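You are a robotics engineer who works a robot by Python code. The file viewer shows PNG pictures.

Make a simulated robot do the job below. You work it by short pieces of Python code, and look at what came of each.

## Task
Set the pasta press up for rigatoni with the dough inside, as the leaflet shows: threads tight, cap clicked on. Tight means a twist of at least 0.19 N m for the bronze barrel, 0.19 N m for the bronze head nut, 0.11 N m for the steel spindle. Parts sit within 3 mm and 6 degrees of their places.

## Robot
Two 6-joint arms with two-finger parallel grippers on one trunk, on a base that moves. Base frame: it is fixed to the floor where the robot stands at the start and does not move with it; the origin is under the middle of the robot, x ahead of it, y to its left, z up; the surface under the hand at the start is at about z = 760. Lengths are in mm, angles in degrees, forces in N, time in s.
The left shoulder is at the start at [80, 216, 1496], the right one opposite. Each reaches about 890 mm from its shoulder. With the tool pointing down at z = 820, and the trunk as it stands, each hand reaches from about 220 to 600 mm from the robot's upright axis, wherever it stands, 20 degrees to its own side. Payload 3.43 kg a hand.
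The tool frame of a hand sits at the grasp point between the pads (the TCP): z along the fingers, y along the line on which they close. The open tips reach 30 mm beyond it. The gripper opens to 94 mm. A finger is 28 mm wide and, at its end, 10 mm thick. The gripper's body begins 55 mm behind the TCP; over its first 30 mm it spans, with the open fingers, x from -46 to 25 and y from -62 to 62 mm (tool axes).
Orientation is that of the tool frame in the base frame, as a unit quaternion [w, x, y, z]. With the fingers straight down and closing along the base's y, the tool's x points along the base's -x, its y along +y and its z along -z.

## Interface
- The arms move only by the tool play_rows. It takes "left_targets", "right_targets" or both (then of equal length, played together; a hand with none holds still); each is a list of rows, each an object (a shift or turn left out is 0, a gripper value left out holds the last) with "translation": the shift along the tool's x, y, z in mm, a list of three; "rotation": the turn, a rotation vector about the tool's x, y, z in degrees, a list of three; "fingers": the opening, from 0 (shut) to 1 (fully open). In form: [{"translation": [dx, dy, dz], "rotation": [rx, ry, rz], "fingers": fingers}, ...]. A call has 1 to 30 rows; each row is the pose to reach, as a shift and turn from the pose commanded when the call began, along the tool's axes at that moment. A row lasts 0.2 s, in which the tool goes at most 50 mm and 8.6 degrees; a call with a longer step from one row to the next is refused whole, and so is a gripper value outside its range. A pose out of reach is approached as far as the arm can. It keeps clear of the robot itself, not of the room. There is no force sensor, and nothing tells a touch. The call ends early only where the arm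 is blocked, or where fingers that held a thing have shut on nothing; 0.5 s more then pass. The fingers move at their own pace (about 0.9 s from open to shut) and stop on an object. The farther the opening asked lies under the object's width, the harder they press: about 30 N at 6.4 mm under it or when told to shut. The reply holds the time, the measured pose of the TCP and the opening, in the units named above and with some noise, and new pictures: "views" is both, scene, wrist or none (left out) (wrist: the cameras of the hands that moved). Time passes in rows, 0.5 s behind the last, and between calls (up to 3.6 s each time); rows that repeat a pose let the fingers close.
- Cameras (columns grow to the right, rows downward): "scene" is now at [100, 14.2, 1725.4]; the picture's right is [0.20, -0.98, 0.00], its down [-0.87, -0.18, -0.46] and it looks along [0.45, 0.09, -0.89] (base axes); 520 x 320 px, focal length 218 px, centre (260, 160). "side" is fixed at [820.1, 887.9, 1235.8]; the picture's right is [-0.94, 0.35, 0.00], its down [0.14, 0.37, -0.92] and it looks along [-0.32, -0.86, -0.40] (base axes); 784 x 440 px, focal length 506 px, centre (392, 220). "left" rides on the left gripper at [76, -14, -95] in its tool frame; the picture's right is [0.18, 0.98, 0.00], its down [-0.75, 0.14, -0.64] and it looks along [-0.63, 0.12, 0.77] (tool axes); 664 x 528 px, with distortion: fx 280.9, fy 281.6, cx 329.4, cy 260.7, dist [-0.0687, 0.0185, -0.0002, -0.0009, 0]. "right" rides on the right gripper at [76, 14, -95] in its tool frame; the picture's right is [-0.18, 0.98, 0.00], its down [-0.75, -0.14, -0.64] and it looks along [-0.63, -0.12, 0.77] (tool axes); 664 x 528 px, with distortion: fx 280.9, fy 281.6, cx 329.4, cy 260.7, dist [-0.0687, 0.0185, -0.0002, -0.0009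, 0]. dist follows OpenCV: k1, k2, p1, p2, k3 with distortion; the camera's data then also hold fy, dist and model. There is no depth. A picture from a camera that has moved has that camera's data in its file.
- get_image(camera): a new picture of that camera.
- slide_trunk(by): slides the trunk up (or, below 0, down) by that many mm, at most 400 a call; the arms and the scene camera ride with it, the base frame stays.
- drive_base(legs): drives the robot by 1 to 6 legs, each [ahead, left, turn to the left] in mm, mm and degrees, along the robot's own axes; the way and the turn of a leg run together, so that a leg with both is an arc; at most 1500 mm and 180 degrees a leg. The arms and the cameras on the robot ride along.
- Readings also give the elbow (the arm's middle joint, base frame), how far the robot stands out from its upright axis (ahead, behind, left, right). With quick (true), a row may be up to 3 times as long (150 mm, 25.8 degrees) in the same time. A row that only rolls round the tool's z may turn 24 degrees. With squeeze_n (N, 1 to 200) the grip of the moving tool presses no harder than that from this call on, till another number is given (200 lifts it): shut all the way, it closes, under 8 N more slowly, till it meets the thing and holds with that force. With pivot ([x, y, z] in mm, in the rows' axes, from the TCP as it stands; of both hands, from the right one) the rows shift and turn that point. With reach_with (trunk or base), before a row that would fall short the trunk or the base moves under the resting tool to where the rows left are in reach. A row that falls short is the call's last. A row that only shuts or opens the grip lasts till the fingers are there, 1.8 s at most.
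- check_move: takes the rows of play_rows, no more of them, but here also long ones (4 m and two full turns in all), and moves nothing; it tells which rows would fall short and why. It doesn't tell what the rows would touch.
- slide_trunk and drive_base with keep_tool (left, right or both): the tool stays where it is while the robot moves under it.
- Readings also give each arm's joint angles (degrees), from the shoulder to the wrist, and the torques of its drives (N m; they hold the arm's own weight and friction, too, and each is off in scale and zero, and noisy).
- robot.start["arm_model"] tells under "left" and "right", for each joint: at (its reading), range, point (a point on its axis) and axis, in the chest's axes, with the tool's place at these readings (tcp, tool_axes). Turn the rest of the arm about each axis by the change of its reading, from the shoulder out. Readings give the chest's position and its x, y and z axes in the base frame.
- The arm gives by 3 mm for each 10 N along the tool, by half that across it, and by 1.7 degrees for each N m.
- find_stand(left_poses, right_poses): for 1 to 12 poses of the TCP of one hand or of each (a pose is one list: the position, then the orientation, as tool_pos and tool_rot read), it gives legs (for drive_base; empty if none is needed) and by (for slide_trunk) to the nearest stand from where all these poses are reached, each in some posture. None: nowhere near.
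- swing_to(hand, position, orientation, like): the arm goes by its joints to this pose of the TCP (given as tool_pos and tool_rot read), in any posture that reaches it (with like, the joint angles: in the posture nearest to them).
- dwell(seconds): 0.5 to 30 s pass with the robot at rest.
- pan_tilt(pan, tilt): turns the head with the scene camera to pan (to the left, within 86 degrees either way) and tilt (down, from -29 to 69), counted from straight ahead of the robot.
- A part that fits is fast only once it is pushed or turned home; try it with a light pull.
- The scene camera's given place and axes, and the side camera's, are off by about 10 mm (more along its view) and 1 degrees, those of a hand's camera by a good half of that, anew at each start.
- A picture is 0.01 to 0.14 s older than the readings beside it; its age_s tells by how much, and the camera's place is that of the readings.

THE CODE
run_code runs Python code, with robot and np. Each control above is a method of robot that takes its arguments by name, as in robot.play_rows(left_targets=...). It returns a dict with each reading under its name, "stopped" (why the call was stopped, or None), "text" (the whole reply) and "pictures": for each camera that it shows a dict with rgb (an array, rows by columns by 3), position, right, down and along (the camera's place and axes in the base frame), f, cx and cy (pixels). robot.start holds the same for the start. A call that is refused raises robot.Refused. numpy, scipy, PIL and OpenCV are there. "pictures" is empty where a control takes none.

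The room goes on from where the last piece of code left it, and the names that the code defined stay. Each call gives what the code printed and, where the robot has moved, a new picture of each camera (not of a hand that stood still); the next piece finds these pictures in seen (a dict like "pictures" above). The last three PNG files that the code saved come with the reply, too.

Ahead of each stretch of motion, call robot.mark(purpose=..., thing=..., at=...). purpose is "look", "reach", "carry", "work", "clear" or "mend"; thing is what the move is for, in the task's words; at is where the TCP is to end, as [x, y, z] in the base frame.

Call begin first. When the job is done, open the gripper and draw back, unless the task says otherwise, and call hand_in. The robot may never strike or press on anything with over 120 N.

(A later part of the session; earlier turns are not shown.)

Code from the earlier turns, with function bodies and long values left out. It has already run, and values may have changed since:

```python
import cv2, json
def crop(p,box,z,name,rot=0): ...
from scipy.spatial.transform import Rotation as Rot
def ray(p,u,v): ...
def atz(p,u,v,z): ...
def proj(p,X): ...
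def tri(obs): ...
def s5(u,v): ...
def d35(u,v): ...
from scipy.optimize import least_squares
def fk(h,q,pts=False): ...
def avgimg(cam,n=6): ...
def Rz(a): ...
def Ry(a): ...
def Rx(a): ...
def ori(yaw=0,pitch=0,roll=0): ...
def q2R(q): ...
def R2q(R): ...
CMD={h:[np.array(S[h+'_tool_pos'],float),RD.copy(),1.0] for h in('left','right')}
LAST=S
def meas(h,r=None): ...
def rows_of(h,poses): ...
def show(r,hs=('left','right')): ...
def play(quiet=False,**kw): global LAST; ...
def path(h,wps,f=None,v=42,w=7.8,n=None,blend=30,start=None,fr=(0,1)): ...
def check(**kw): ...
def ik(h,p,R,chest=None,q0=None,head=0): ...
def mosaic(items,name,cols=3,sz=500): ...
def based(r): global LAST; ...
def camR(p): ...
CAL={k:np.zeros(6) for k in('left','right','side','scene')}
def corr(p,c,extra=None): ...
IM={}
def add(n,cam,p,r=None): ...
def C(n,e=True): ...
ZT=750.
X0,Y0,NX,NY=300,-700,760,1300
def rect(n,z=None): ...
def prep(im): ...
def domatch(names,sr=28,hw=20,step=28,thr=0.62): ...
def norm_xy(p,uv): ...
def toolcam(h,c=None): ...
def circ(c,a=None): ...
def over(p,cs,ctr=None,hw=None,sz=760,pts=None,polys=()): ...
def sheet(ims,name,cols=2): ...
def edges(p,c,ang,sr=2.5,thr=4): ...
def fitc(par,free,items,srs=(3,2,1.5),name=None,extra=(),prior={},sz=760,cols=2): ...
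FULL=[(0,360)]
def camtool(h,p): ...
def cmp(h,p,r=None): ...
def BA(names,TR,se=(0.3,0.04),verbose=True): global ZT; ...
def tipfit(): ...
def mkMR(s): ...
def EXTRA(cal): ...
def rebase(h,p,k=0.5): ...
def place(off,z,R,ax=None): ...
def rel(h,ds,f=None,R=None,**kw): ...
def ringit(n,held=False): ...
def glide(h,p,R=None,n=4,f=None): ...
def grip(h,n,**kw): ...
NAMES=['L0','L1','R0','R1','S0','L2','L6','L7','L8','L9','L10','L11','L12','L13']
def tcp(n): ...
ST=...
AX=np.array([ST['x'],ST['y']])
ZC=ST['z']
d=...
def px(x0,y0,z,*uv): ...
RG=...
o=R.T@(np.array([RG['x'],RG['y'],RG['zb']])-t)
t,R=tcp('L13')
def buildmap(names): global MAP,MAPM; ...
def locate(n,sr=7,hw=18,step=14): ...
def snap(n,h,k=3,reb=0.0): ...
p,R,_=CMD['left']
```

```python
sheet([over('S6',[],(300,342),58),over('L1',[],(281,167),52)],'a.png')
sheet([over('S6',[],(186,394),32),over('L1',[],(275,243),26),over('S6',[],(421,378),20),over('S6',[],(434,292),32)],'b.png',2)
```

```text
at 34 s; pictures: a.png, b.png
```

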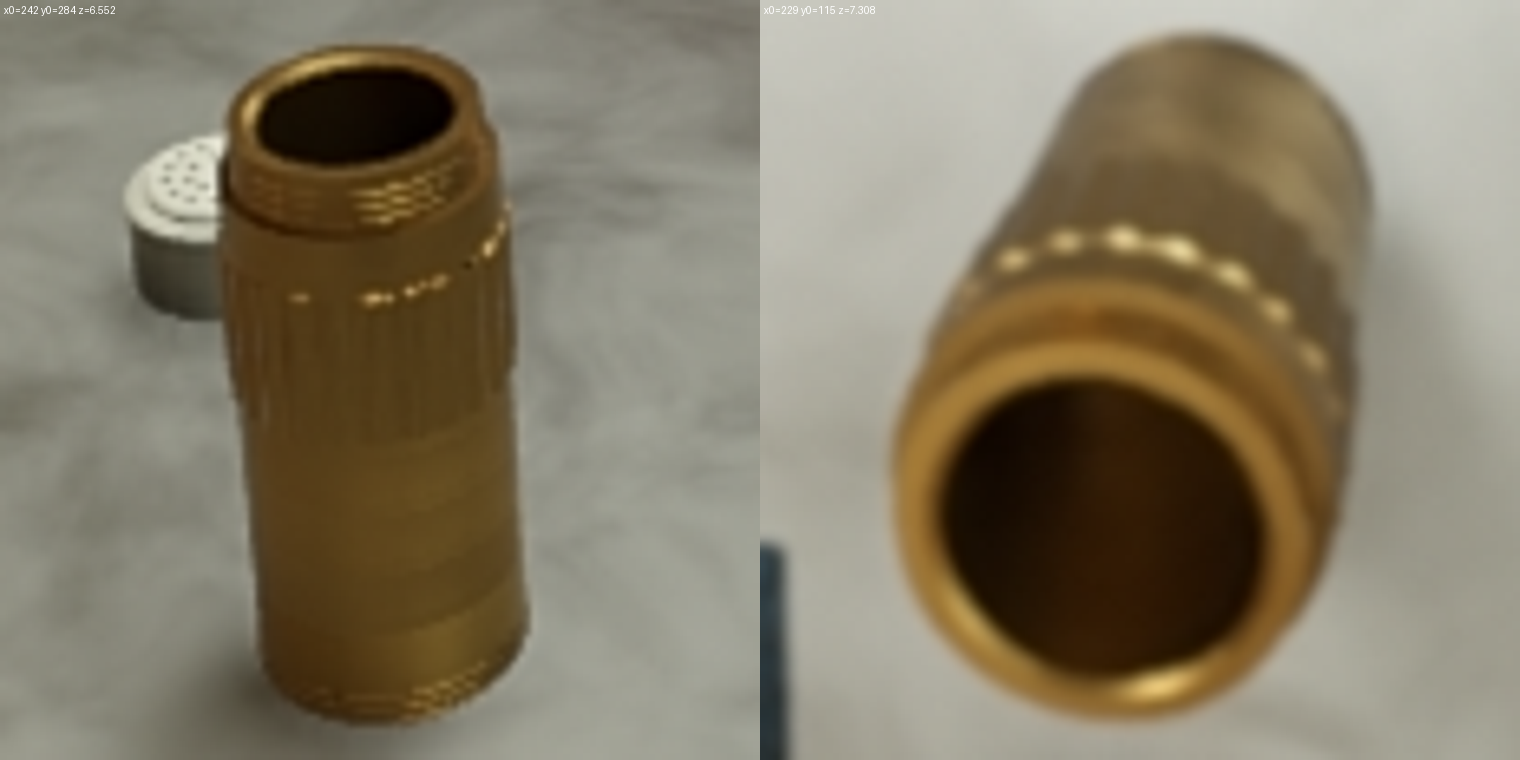

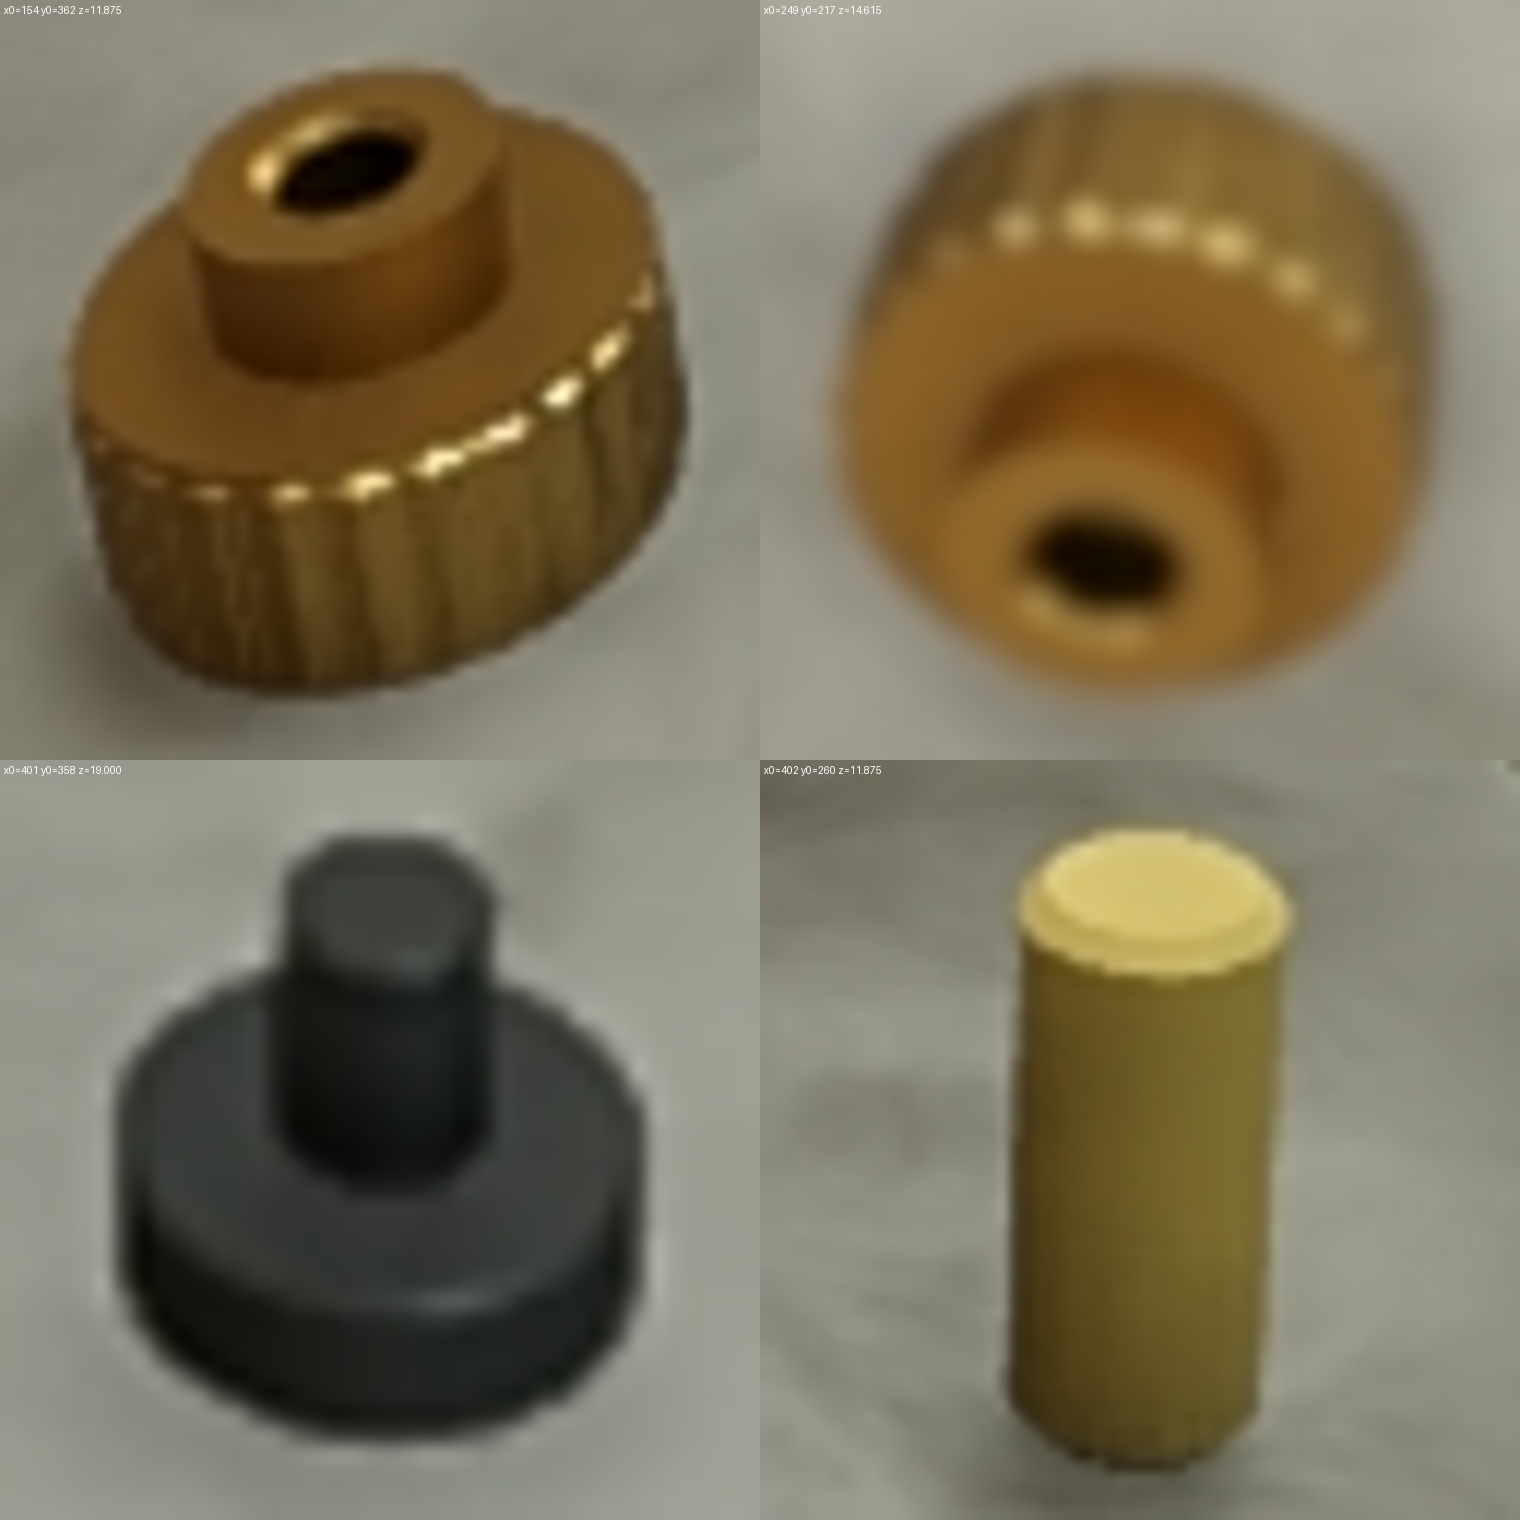

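```python
X,e=tri([(C('S6'),*px(242,284,6.552,357,113)[0]),(C('L1'),*px(229,115,7.308,1104-760,533)[0])]);print(X,e)
BR=fitc(dict(x=X[0],y=X[1],z=X[2],Rt=25,ri=19.5,R=27.5,zb=ZT+1.5),['x','y','z','Rt','ri','R'],
 [('S6','x,y,z,Rt',[(100,260)]),('S6','x,y,z-2,ri',FULL),('S6','x,y,zb,R',[(-80,80)]),('L1','x,y,z,Rt',[(100,260)]),('L1','x,y,z-2,ri',FULL),('L1','x,y,zb,R',[(-70,70)]),('L2','x,y,zb,R',[(-70,70)])],name='a.png',extra=['x,y,z-12,R','x,y,z-25,R+1','x,y,z-58,R+1'],sz=560,cols=3)
X,e=tri([(C('S6'),*px(154,362,11.875,345,165)[0]),(C('L1'),*px(249,217,14.615,1100-760,572)[0])]);print(X,e)
NT=fitc(dict(x=X[0],y=X[1],z=X[2],Rt=16,zs=X[2]-14,R=31.5,zb=ZT+1),['x','y','z','Rt','zs','R'],
 [('S6','x,y,z,Rt',FULL),('S6','x,y,zs,Rt',[(-70,70)]),('S6','x,y,zb,R',[(-80,80)]),('L1','x,y,zs,Rt',[(-60,60)]),('L1','x,y,zs-1,R',[(100,150),(210,260)]),('L1','x,y,zb,R',[(-70,70)])],name='b.png')
PI=fitc(dict(x=581,y=383.5,z=788,Rt=7,zs=770,R=18,zb=ZT+1),['x','y','z','Rt','zs','R'],
 [('S6','x,y,z,Rt',[(90,270)]),('S6','x,y,zs,R',[(80,150),(210,280)]),('S6','x,y,zb,R',[(-80,80)]),('L0','x,y,zs,R',[(100,260)]),('L0','x,y,zb,R',[(-70,70)]),('L2','x,y,zb,R',[(-40,70)])])
DO=fitc(dict(x=495.5,y=233,z=841,Rt=14,R=17,zb=ZT+3),['x','y','z','Rt','R'],
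 [('S6','x,y,z,Rt',[(130,230)]),('S6','x,y,z-3,R',[(-100,100)]),('S6','x,y,zb,R',[(-80,80)]),('L0','x,y,z-3,R',FULL),('L0','x,y,zb,R',[(-70,70)])])
cp=[eval(e,{},PI) for e in('x,y,z,Rt','x,y,zs,R','x,y,zb,R')];cd=[eval(e,{},DO) for e in('x,y,z,Rt','x,y,z-3,R','x,y,zb,R')]
sheet([over('S6',cp,sz=500),over('L0',cp,sz=500),over('S6',cd,sz=500),over('L0',cd,sz=500)],'c.png')
```

```text
[734.69 321.98 887.8 ] [0.3, 0.3]
{'x': 735.16, 'y': 321.95, 'z': 889.03, 'Rt': 24.78, 'ri': 19.89, 'R': 27.96} [(51, 0.12), (120, 0.33), (54, 0.22), (54, 0.08), (120, 0.21), (47, 0.12), (47, 0.24)]
[883.65 315.32 804.87] [0.1, 0.1]
{'x': 883.77, 'y': 315.52, 'z': 805.05, 'Rt': 15.87, 'zs': 789.19, 'R': 29.42} [(115, 0.11), (47, 0.11), (54, 0.25), (40, 0.12), (34, 0.12), (47, 0.12)]
{'x': 583.45, 'y': 384.54, 'z': 792.27, 'Rt': 7.48, 'zs': 772.26, 'R': 18.82} [(60, 0.1), (48, 0.11), (54, 0.11), (54, 0.12), (47, 0.12), (37, 0.12)]
{'x': 495.41, 'y': 231.66, 'z': 842.63, 'Rt': 17.53, 'R': 18.37} [(34, 0.13), (67, 0.12), (54, 0.38), (115, 0.19), (47, 0.37)]
at 34 s; pictures: a.png, b.png, c.png
```

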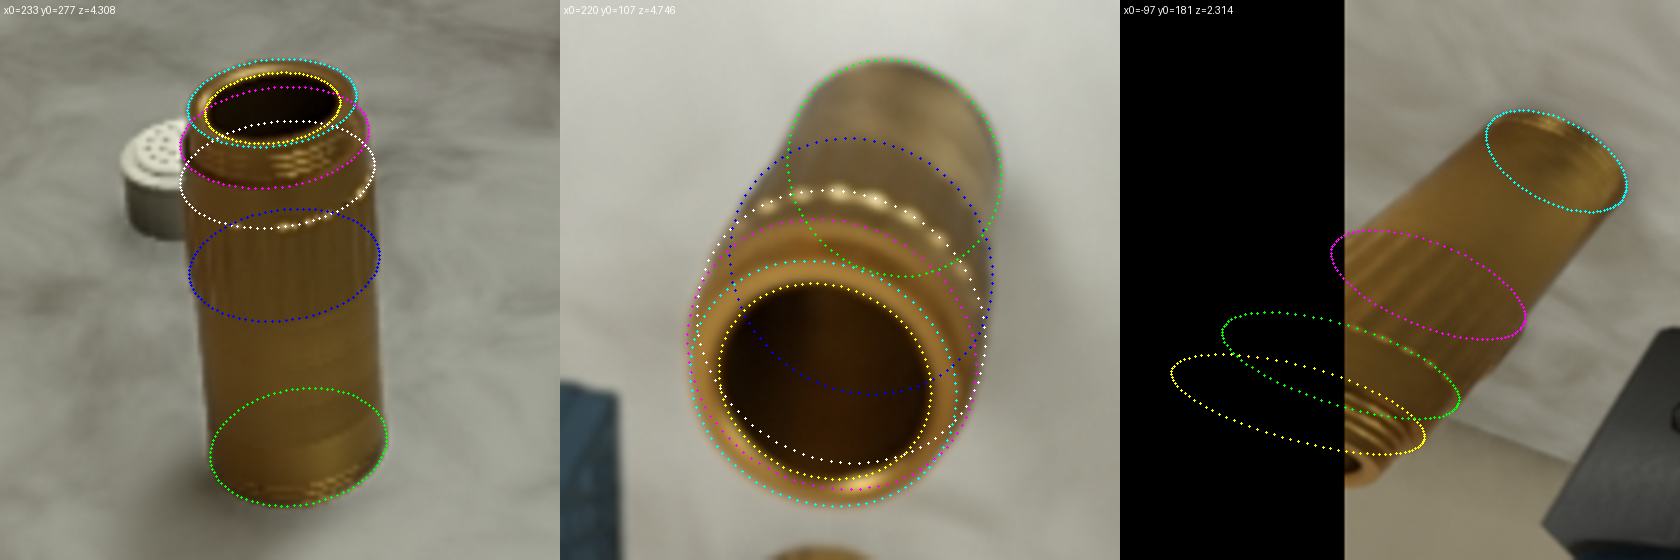

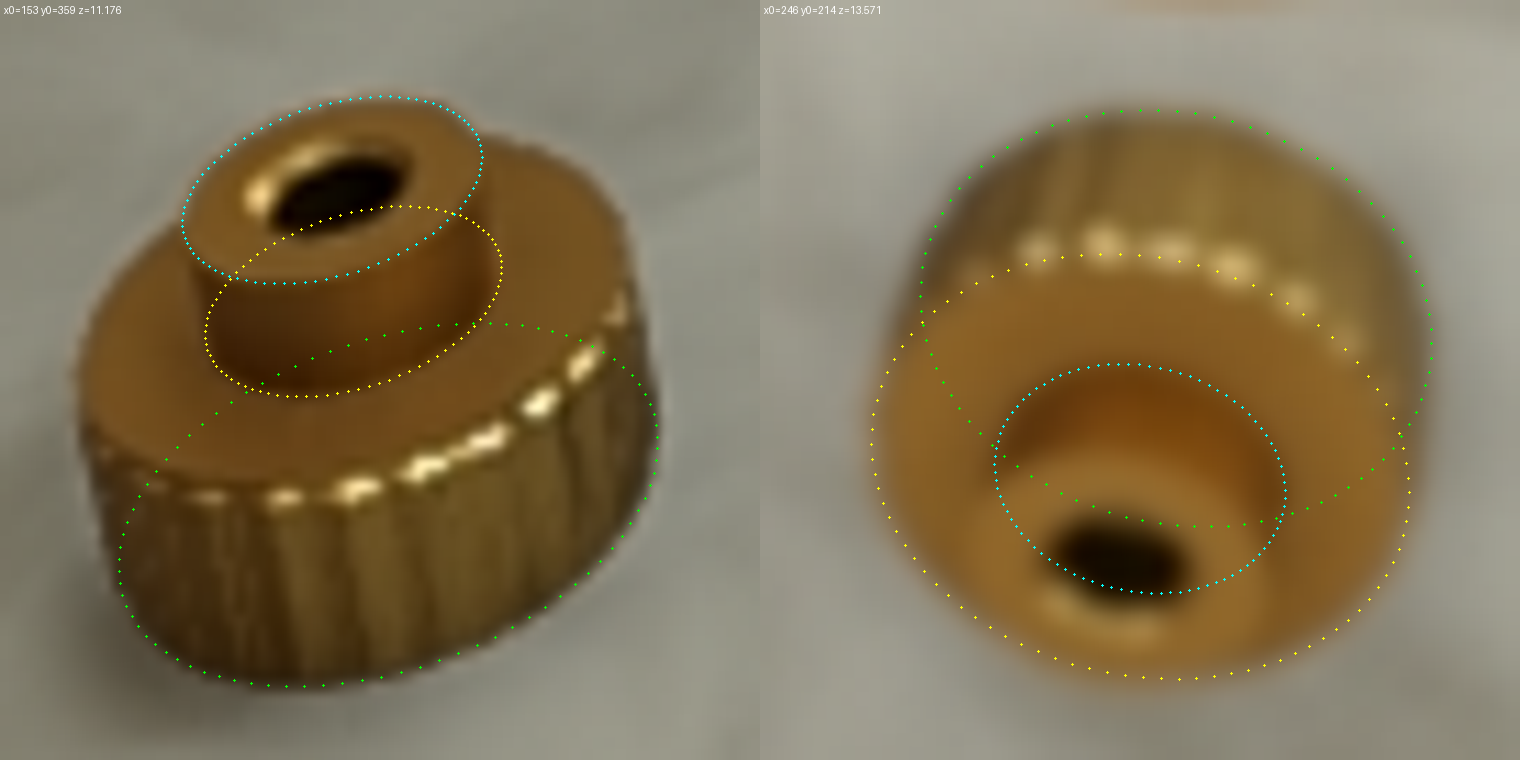

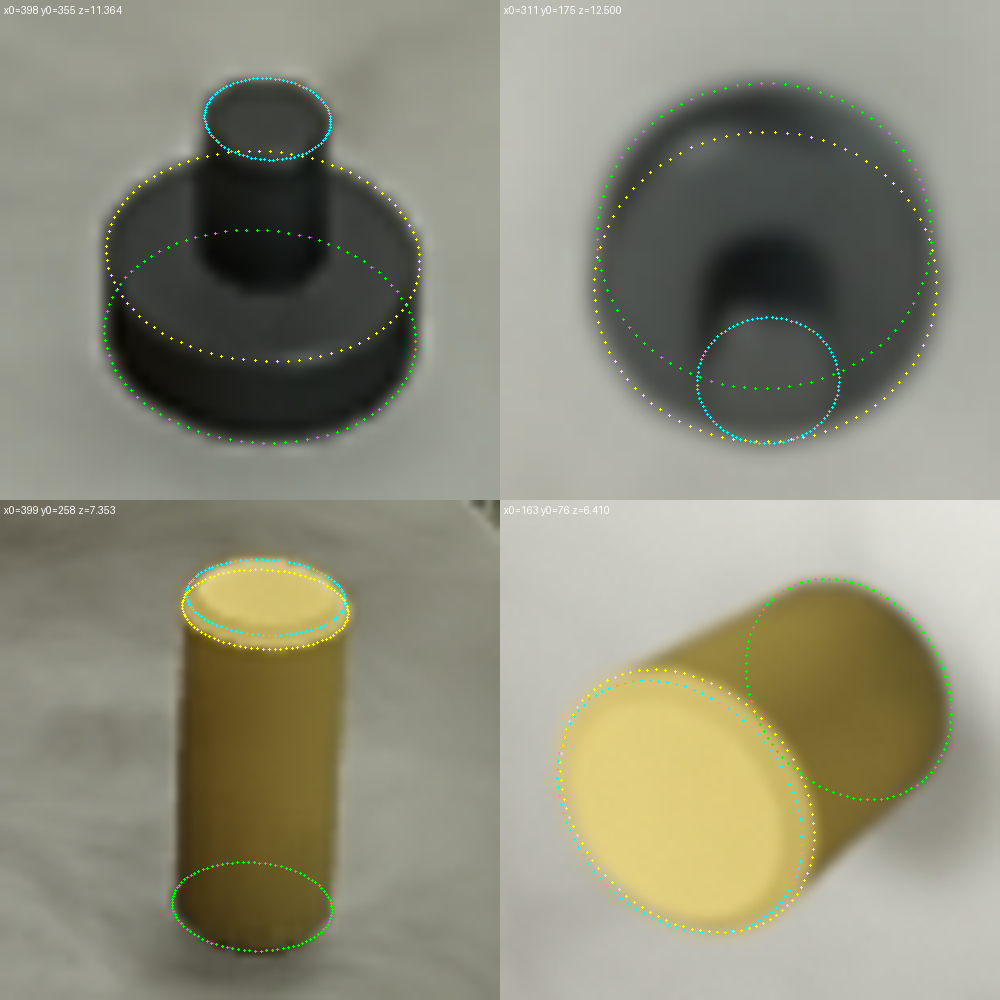

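```python
CMD['left'][0]=CMD['left'][0]+[.4,.6,.6];CMD['left'][1]=Rot.from_rotvec([-.08,-.1,0],degrees=True).as_matrix()@CMD['left'][1]
g=np.array([BR['x'],BR['y'],868.])
robot.mark(purpose='reach',thing='bronze barrel',at=list(g))
pa=path('left',[(g+[0,0,92],ori(25)),(g+[0,0,62],None)],v=44,f=0.9,blend=22);print(len(pa),ik('left',g,ori(25)));check(left=pa)
r=play(left=pa);snap('L16','left')
b=fitc(BR,['x','y'],[('L16','x,y,z,Rt',[(110,250)]),('L16','x,y,z-2,ri',FULL),('L16','x,y,zb,R',[(-70,70)])],name='a.png')
```

```text
14 (array([ 13.5 ,  18.61,   0.  ,  61.28,   0.  , -79.92,  11.49]), 0.0)
every row is in reach
t 37.4 stopped: None chest [211.0, -0.5, 1496.4]
left [732.7 321.7 927.5] err [-2.46 -0.25 -2.5 ] rot err [-0.19  0.31  0.07] w 84.9 
  q [13.3, 16.3, 0.0, 75.6, 0.0, -92.2, 11.5] tq [-0.03, 13.29, -0.11, 5.52, -0.14, -0.11, 0.0]
L16 located 224 e [-0.1  -0.29 -0.97 -0.06  0.01  0.01] res 0.08
true tcp [731.11 321.01 928.39] -cmd [-4.05 -0.93 -1.61] [-0.13  0.31 -0.08]
{'x': 735.12, 'y': 322.09} [(47, 0.09), (109, 0.35), (47, 0.16)]
at 37 s; pictures: scene, left, side, a.png
```

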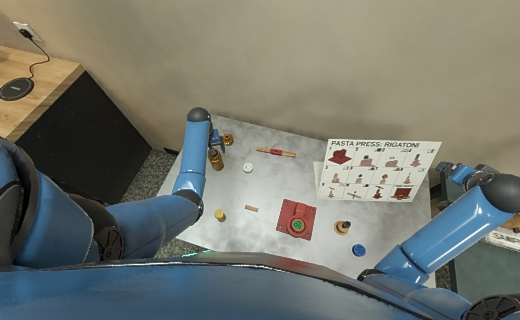

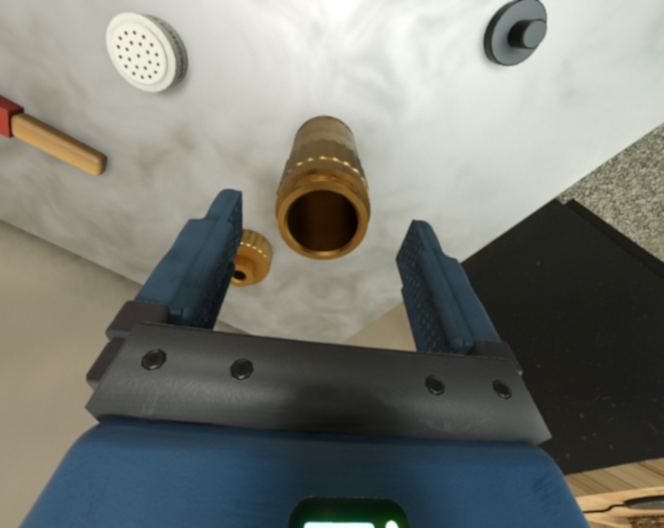

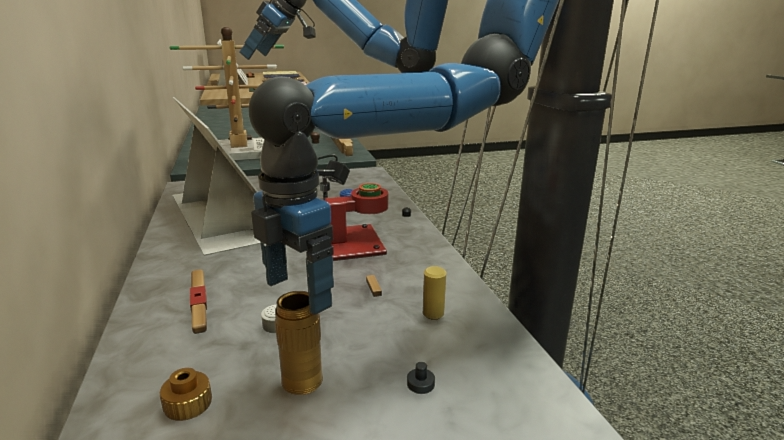

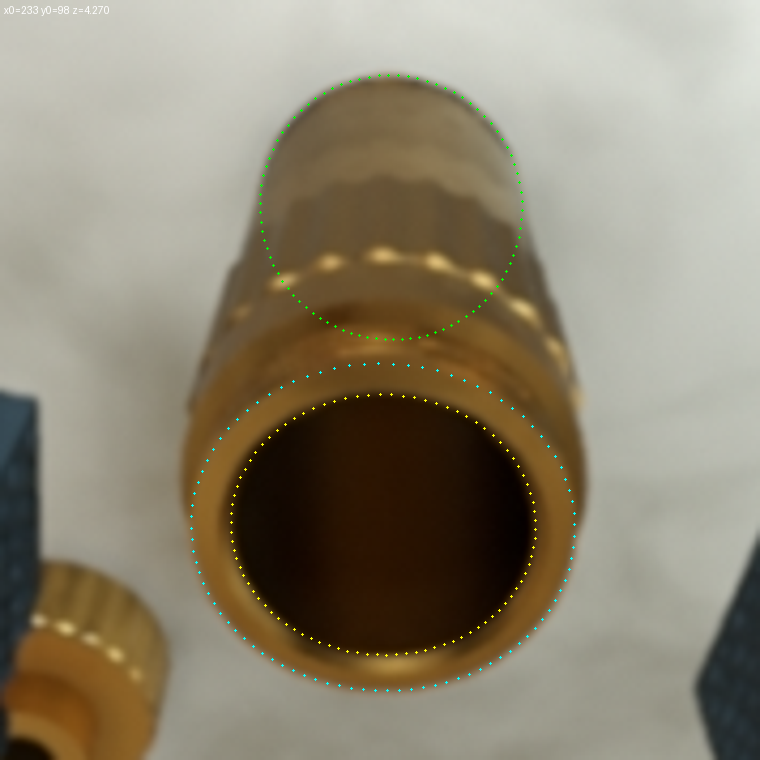

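```python
def reb(n,k=1.0):
    h=IM[n]['cam'];t,R=tcp(n);CMD[h][0]=CMD[h][0]+k*(t-CMD[h][0]);CMD[h][1]=Rot.from_rotvec(k*Rot.from_matrix(R@CMD[h][1].T).as_rotvec()).as_matrix()@CMD[h][1]
reb('L16',0.75)
r=play(left=glide('left',g,ori(25),5,0.76));snap('L17','left')
def barit(n):return [(n,'x,y,z,Rt',[(110,250)]),(n,'x,y,z-2,ri',FULL),(n,'x,y,zb,R',[(-70,70)])]
b=fitc(BR,['x','y'],barit('L17'),name='a.png')
```

```text
t 38.8 stopped: None chest [211.1, -0.2, 1496.4]
left [739.2 322.5 866.7] err [ 4.04  0.55 -1.3 ] rot err [ 0.19 -0.31 -0.04] w 72.7 
  q [13.2, 19.1, 0.0, 60.4, 0.0, -79.2, 11.6] tq [0.06, 14.5, 0.13, 5.19, -0.01, 0.0, 0.0]
L17 located 95 e [-2.61 -2.25  0.06  0.29 -0.05  0.13] res 0.11
true tcp [736.46 320.03 867.92] -cmd [ 1.3  -1.92 -0.08] [ 0.25 -0.33  0.05]
{'x': 735.46, 'y': 321.41} [(40, 0.14), (117, 0.39), (47, 0.37)]
at 39 s; pictures: scene, left, side, a.png
```

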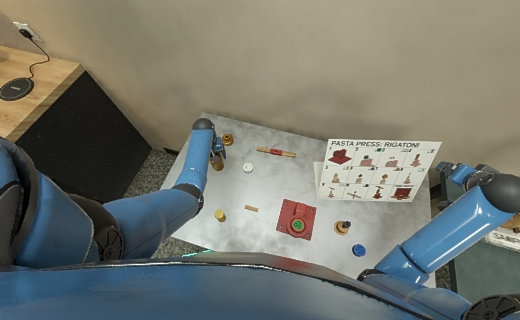

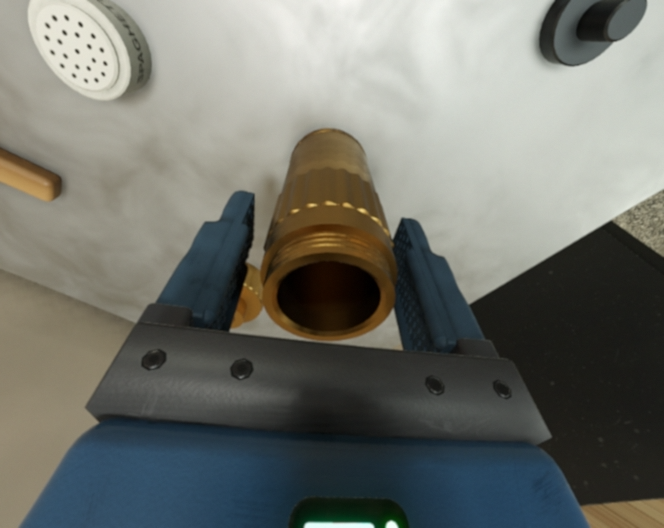

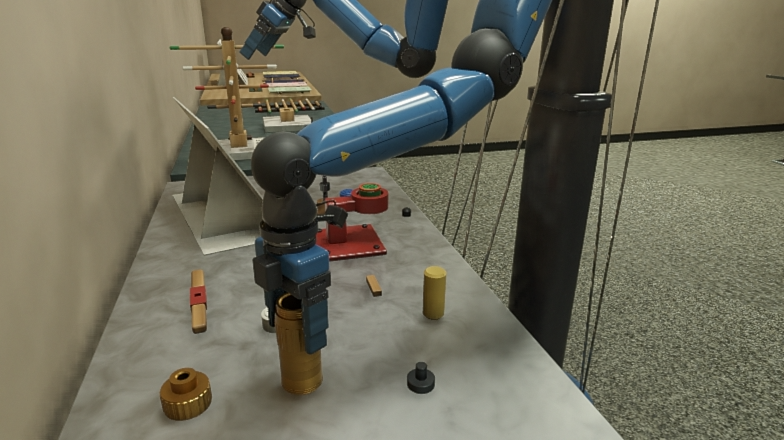

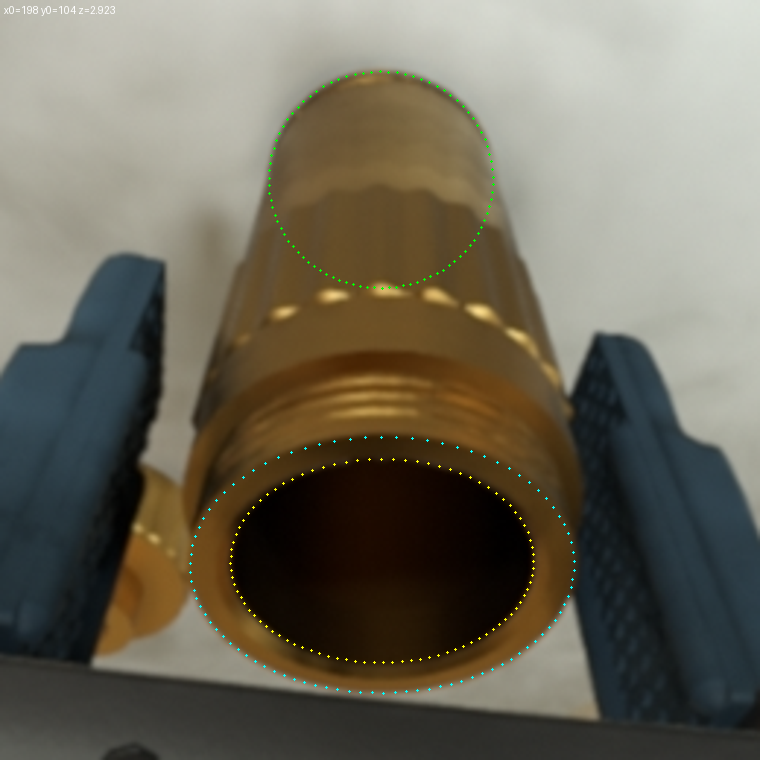

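```python
CMD['left'][1]=Rot.from_rotvec([.15,-.25,0],degrees=True).as_matrix()@CMD['left'][1]
p=CMD['left'][0]+[-.9,1.2,0]
r=play(left=[(p,ori(25),.68),(p,ori(25),0)],squeeze_n=30);add('L18','left',avgimg('left',3))
assert 54<r['left_gripper_width']<59
t,R=tcp('L18');b=fitc(dict(BR,x=t[0],y=t[1]),['x','y','z'],barit('L18')[:2],srs=(5,3,2,1.5));print(R.T@(np.array([b['x'],b['y'],b['z']])-t))
CMD['left'][0]=np.array([BR['x'],BR['y'],868.]);p=CMD['left'][0]
robot.mark(purpose='carry',thing='bronze barrel',at=[AX[0],AX[1],980])
pa=path('left',[(p+[0,0,50],ori(28)),((650,170,1010),ori(62)),((AX[0]+12,AX[1]+20,1032),ori(104)),((AX[0],AX[1],1012),ori(110))],v=42,blend=22);pa=pa[:-1]+[(pa[-2][0]*.3+pa[-1][0]*.7,pa[-1][1],None),pa[-1]];print(len(pa),ik('left',*pa[-1][:2],q0=[-54,5,0,105,0,-110,160]));check(left=pa)
print(np.array([x[0] for x in pa]))
r=play(left=pa);snap('L19','left');add('S7','side',avgimg('side',4))
t,R=tcp('L19');b=fitc(dict(BR,x=t[0],y=t[1],z=t[2]+21),['x','y','z'],barit('L19')[:2],srs=(5,3,2,1.5));print(R.T@(np.array([b['x'],b['y'],b['z']])-t))
b2=fitc(dict(b,zb=b['z']-128.4),['x','y'],[('L19','x,y,zb,R',[(-70,70)]),('S7','x,y,zb,R',[(-80,80)])],name='a.png')
```

```text
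t 40.0 stopped: None chest [211.0, -0.3, 1496.4]
left [737.7 324.  866.7] err [ 3.44  0.85 -1.3 ] rot err [-0.14  0.09 -0.04] w 56.1 
  q [13.3, 19.3, 0.0, 60.4, 0.0, -79.7, 11.4] tq [0.81, 14.79, -0.17, 4.53, 0.15, 0.05, -0.24]
{'x': 737.31, 'y': 323.28, 'z': 889.21} [(46, 0.31), (120, 0.24)]
[ -0.17   0.08 -20.3 ]
16 (array([ -53.84,    3.1 ,    0.  ,  108.07,    0.02, -111.18,  163.84]), 0.0)
every row is in reach
[[ 735.16  321.95  886.45]
 [ 731.23  314.94  918.51]
 [ 715.3   286.52  939.45]
 [ 697.76  255.21  958.41]
 [ 680.21  223.9   977.36]
 [ 662.66  192.6   996.32]
 [ 644.32  160.06 1010.25]
 [ 624.39  125.09 1014.29]
 [ 604.36   89.95 1017.65]
 [ 584.32   54.81 1021.  ]
 [ 564.29   19.68 1024.36]
 [ 544.26  -15.46 1027.72]
 [ 524.44  -50.15 1029.82]
 [ 512.09  -71.3  1020.97]
 [ 508.32  -77.58 1014.69]
 [ 506.7   -80.27 1012.  ]]
t 43.6 stopped: None chest [213.6, -0.5, 1494.0]
left [ 509.8  -79.3 1011.2] err [ 3.1   0.97 -0.8 ] rot err [0.23 0.12 0.11] w 56.1 
  q [-53.6, 3.4, 0.0, 107.9, 0.0, -111.4, 163.5] tq [0.97, 14.87, 0.12, 7.52, 0.06, 0.08, -0.14]
L19 located 413 e [ 0.16 -1.97 -0.23 -0.03  0.02  0.01] res 0.09
true tcp [ 509.91  -80.36 1012.48] -cmd [ 3.21 -0.09  0.48] [0.15 0.05 0.1 ]
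{'x': 512.18, 'y': -83.31, 'z': 1037.63} [(22, 0.77), (95, 0.31)]
[  3.48  -1.12 -25.16]
{'x': 510.2, 'y': -84.34} [(38, 0.49), (35, 0.88)]
at 44 s; pictures: scene, left, side, a.png
```

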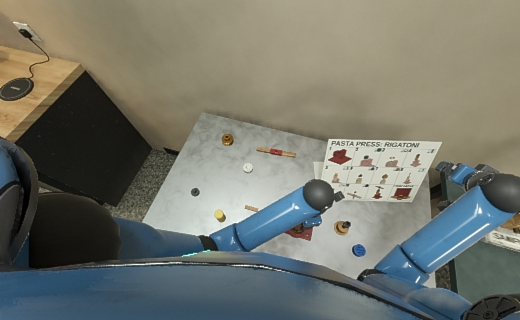

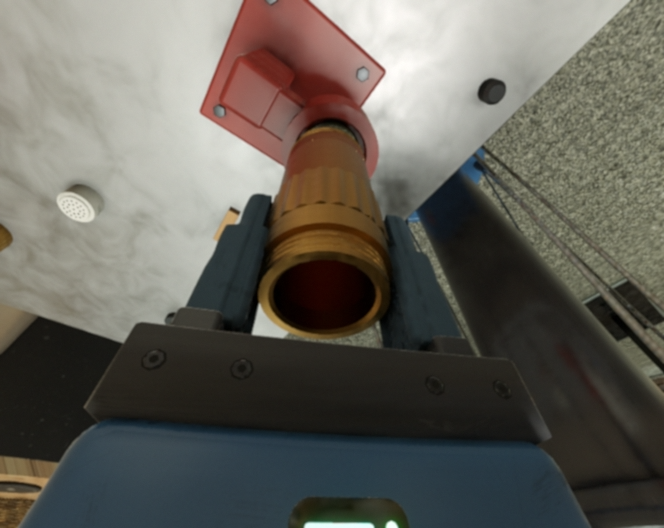

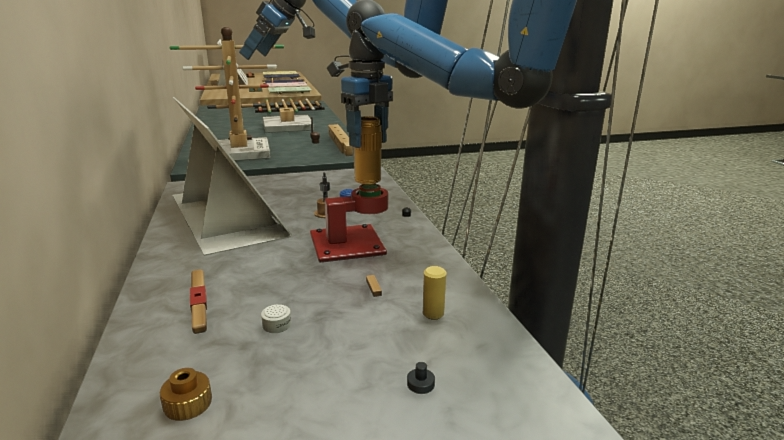

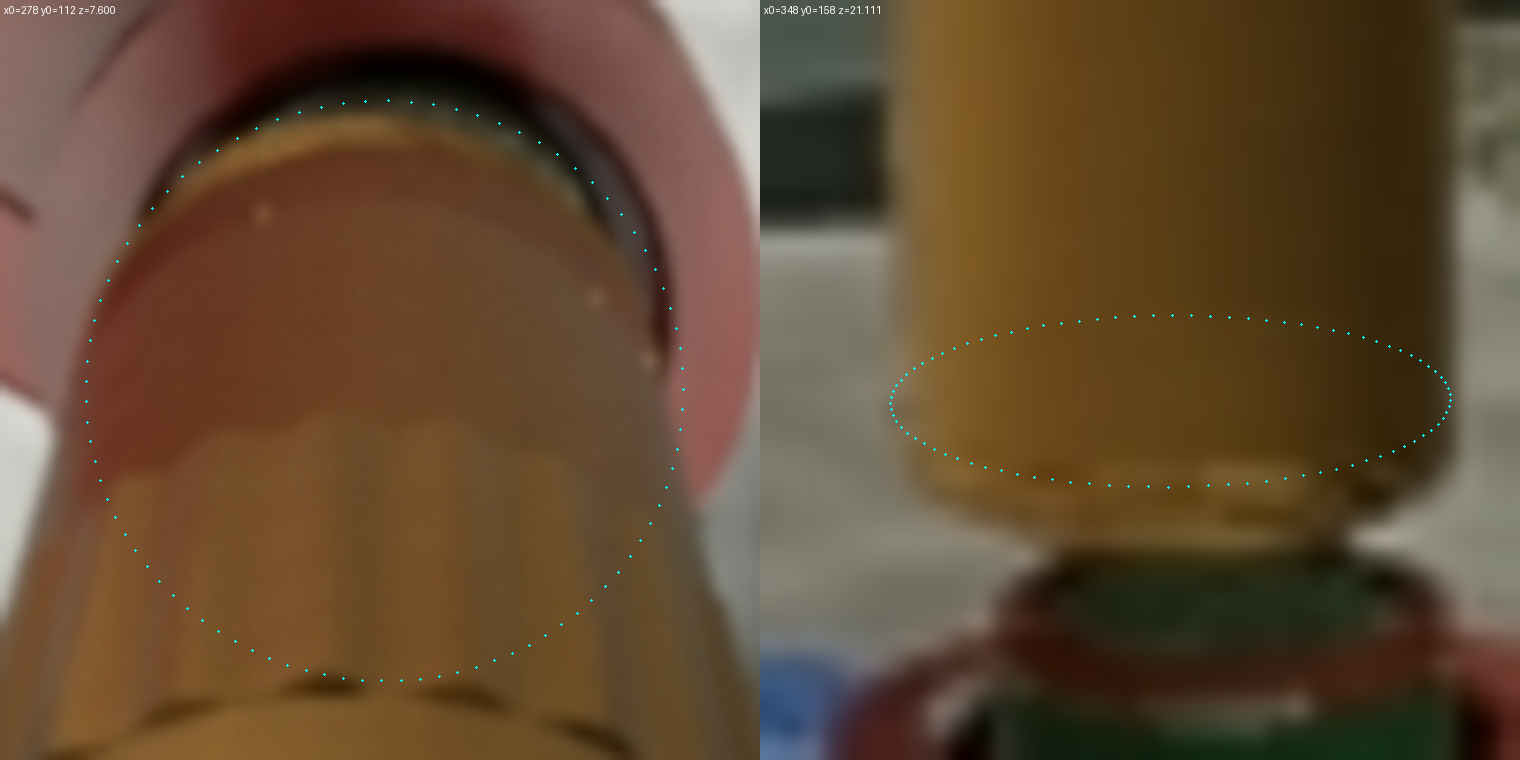

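```python
def held(n,cs):
    t,R=tcp(n);return [tuple(t+R@np.array(c[:3]))+(c[3],) for c in cs]
HB=[(-.17,.08,-20.3,24.8),(-.17,.08,-18.3,19.9),(0,0,108.1,28)]
sheet([over('L18',held('L18',HB),(325,232),118),over('L19',held('L19',HB),(325,232),118)],'a.png')
sheet([over('L18',held('L18',HB),(325,150),50),over('L19',held('L19',HB)+[(*AX,ZC,29.8),(*AX,ZC,39.7)],(325,150),50)],'b.png')
sheet([over('S7',held('L19',HB)+[(*AX,ZC,39.7)],sz=1000)],'c.png')
```

```text
at 44 s; pictures: a.png, b.png, c.png
```

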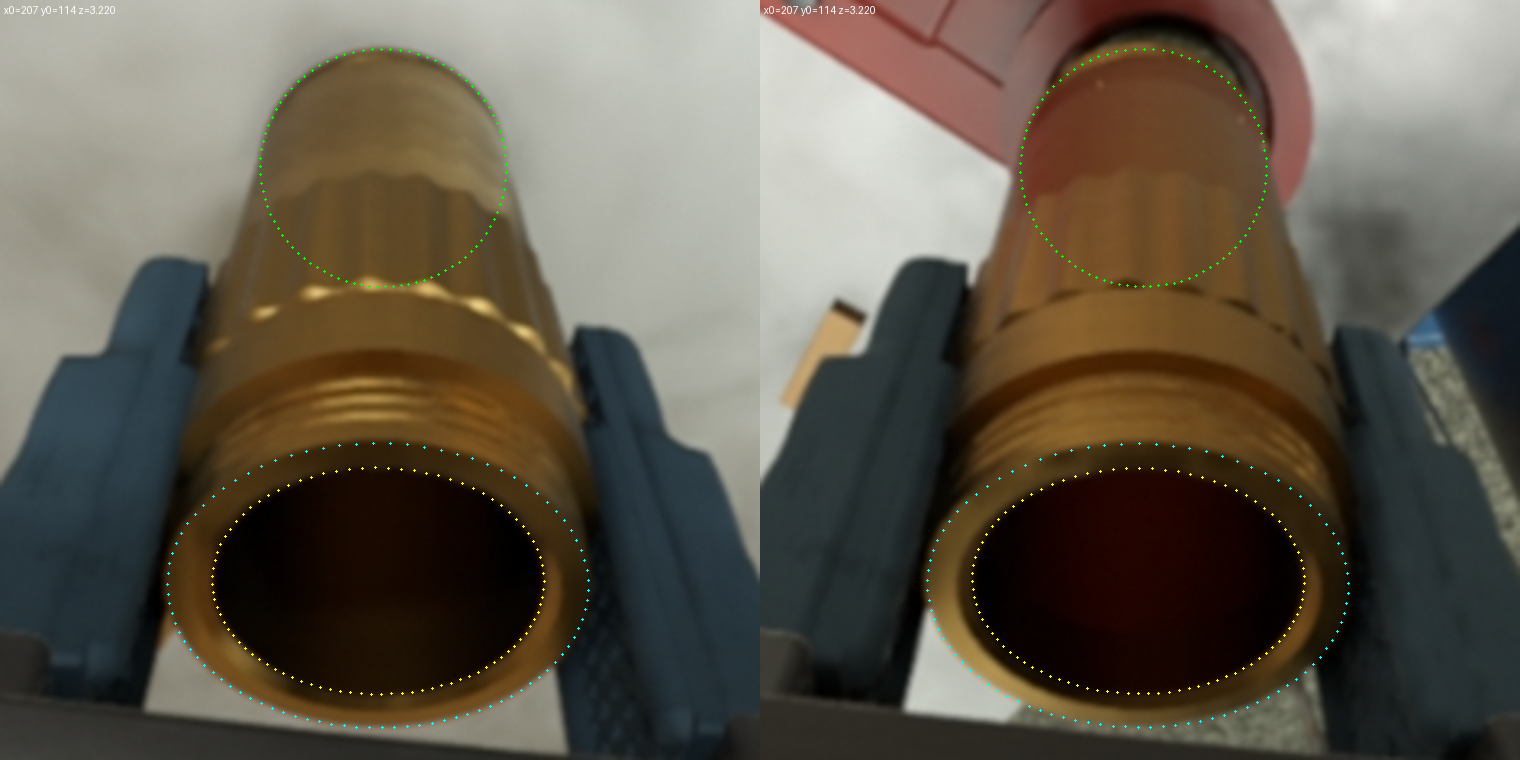

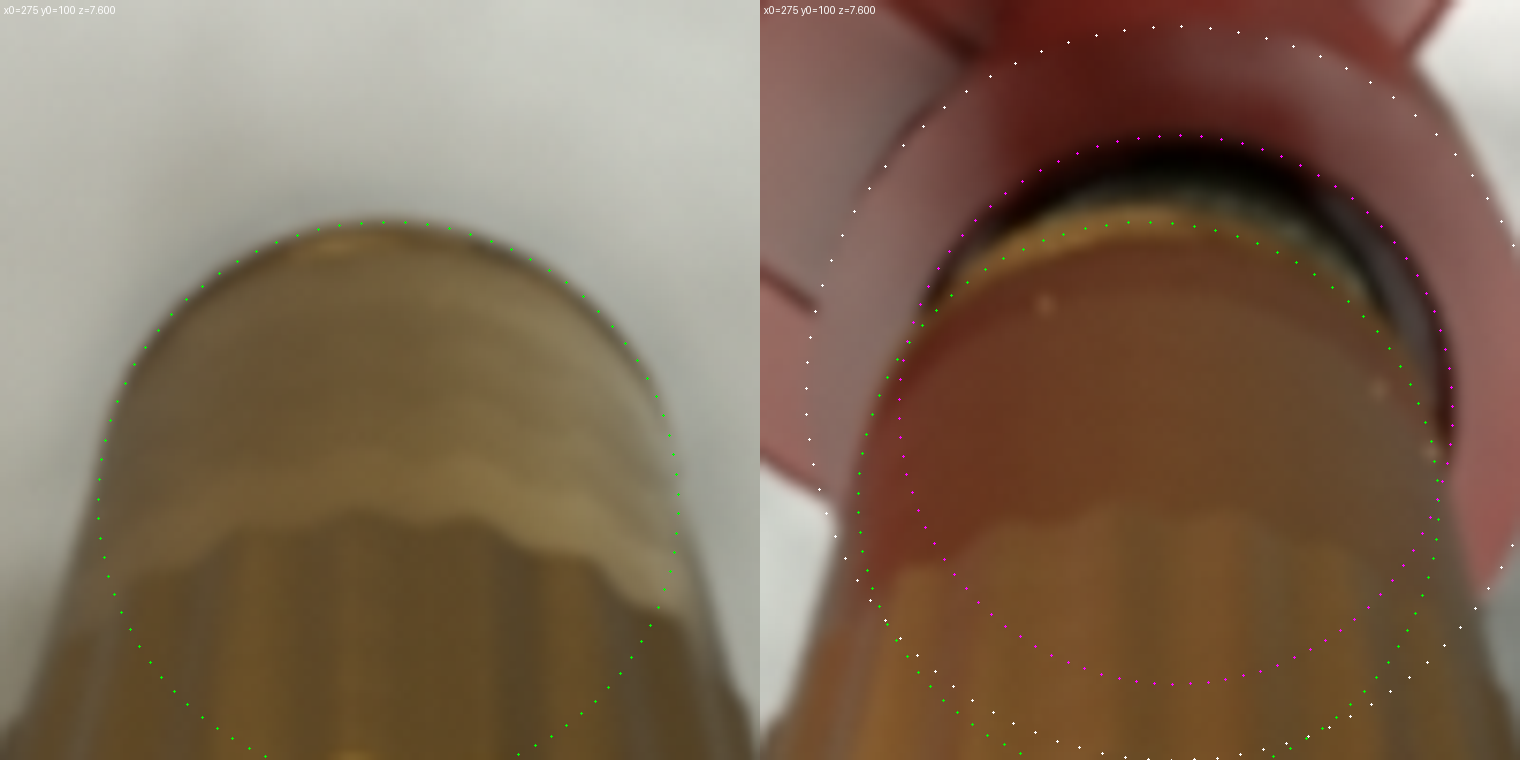

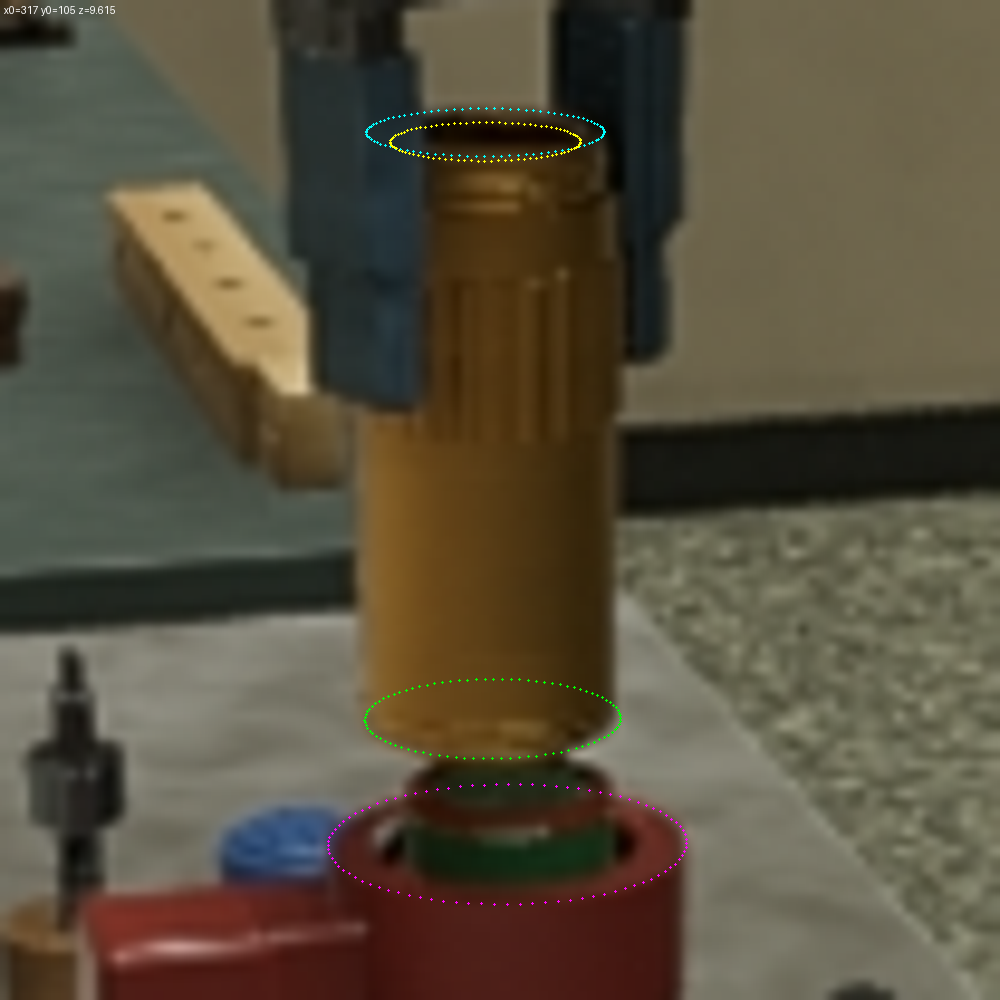

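```python
offB=np.array([0.2,0,109.8]);reb('L19',0.8);Rb=ori(110)
r=play(left=glide('left',place(offB,891.5,Rb),Rb,4));snap('L20','left');t,R=tcp('L20');print('foot',t+R@offB,R[:,2]*57.3,AX)
a=fitc(dict(ST),['x','y'],[('L20','x,y,z,r1',[(-60,60)])])
```

```text
t 45.4 stopped: None chest [213.5, -0.3, 1494.0]
left [ 506.6  -77.9 1000.4] err [-0.04  2.19 -0.9 ] rot err [-0.32 -0.06 -0.05] w 55.9 
  q [-53.8, 2.4, 0.0, 107.1, 0.2, -109.2, 163.7] tq [0.09, 13.37, 0.08, 7.38, 0.01, 0.17, -0.01]
L20 located 381 e [ 0.54 -0.78 -1.43 -0.03 -0.04 -0.01] res 0.09
true tcp [ 506.73  -79.18 1001.53] -cmd [0.09 0.91 0.23] [-0.29 -0.01  0.07]
foot [506.81 -79.92 891.73] [  0.01  -0.29 -57.3 ] [506.7  -80.27]
{'x': 506.65, 'y': -80.68} [(40, 0.14)]
at 45 s; pictures: scene, left, side
```

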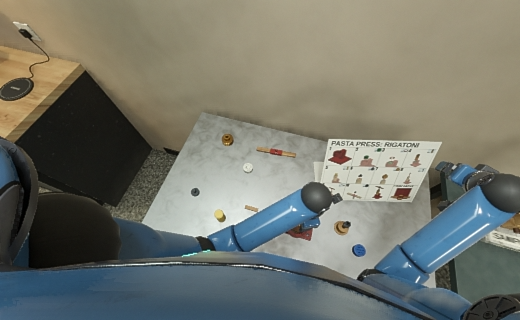

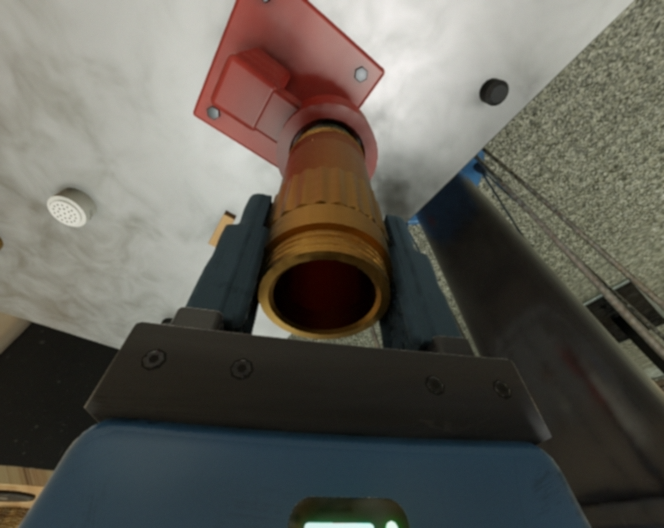

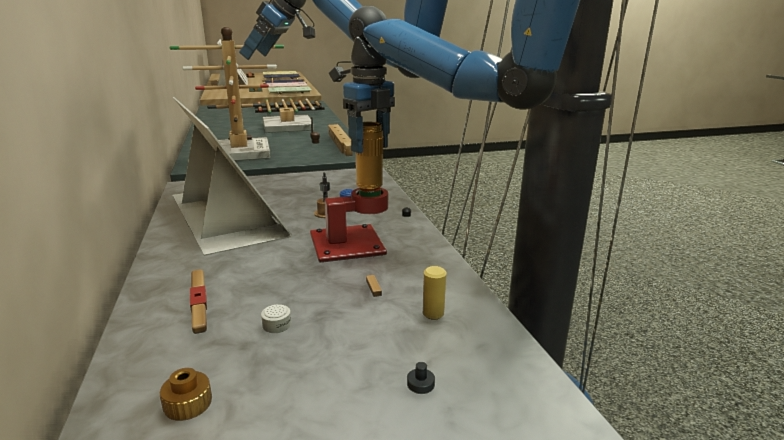

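```python
def jac(h,q):
    J=[];p,R=fk(h,q)
    for i in(0,1,3,4,5,6):
        q2=np.array(q,float);q2[i]+=.01;p2,R2=fk(h,q2);J.append(np.r_[(p2-p)/1000,Rot.from_matrix(R2@R.T).as_rotvec()]/np.radians(.01))
    return np.array(J)
def force(h,base,r=None):
    r=r or LAST;J=jac(h,r[h+'_joint angles']);d=(np.array(r[h+'_joint torques'])-base)[[0,1,3,4,5,6]];w=np.array([1,.6,1,3,3,3.])
    return np.linalg.lstsq(J[:,[0,1,2,5]]*w[:,None],-d*w,rcond=None)[0]
TB=np.array([.45,13.8,0,7.45,0.02,0.08,-.05])
r=rel('left',[(0,-.4,-2),(0,-.4,-5),(0,-.4,-9),(0,-.4,-12)]);F=force('left',TB);print('F',F)
if F[2]<6:
    r=rel('left',[(0,0,-4),(0,0,-7),(0,0,-9)]);print('F',force('left',TB))
snap('L21','left');t,R=tcp('L21');print('foot',t+R@offB,R[:,2]*57.3,AX)
```

```text
t 46.7 stopped: None chest [213.5, -0.3, 1494.0]
left [506.  -78.1 988.5] err [-0.64  2.39 -0.8 ] rot err [-0.25  0.04 -0.05] w 56.1 
  q [-53.8, 1.9, 0.0, 105.5, 0.2, -107.1, 163.8] tq [1.0, 14.59, 0.02, 7.63, -0.02, 0.13, -0.12]
F [-0.74 -0.12 -0.83  0.05]
t 47.7 stopped: None chest [211.6, -0.6, 1496.1]
left [507.2 -79.1 980. ] err [ 0.56  1.39 -0.3 ] rot err [-0.25  0.04 -0.05] w 56.0 
  q [-53.8, 1.9, 0.0, 103.9, 0.1, -105.6, 163.7] tq [0.95, 14.0, -0.06, 7.46, -0.46, -0.12, -0.02]
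F [-1.19 -1.95 -0.88 -0.01]
L21 located 341 e [ 0.62 -1.72 -1.82  0.06  0.03  0.17] res 0.08
true tcp [506.47 -80.39 980.97] -cmd [-0.16  0.1   0.67] [-0.17 -0.01  0.01]
foot [506.55 -80.91 871.18] [  0.01  -0.17 -57.3 ] [506.7  -80.27]
at 48 s; pictures: scene, left, side
```

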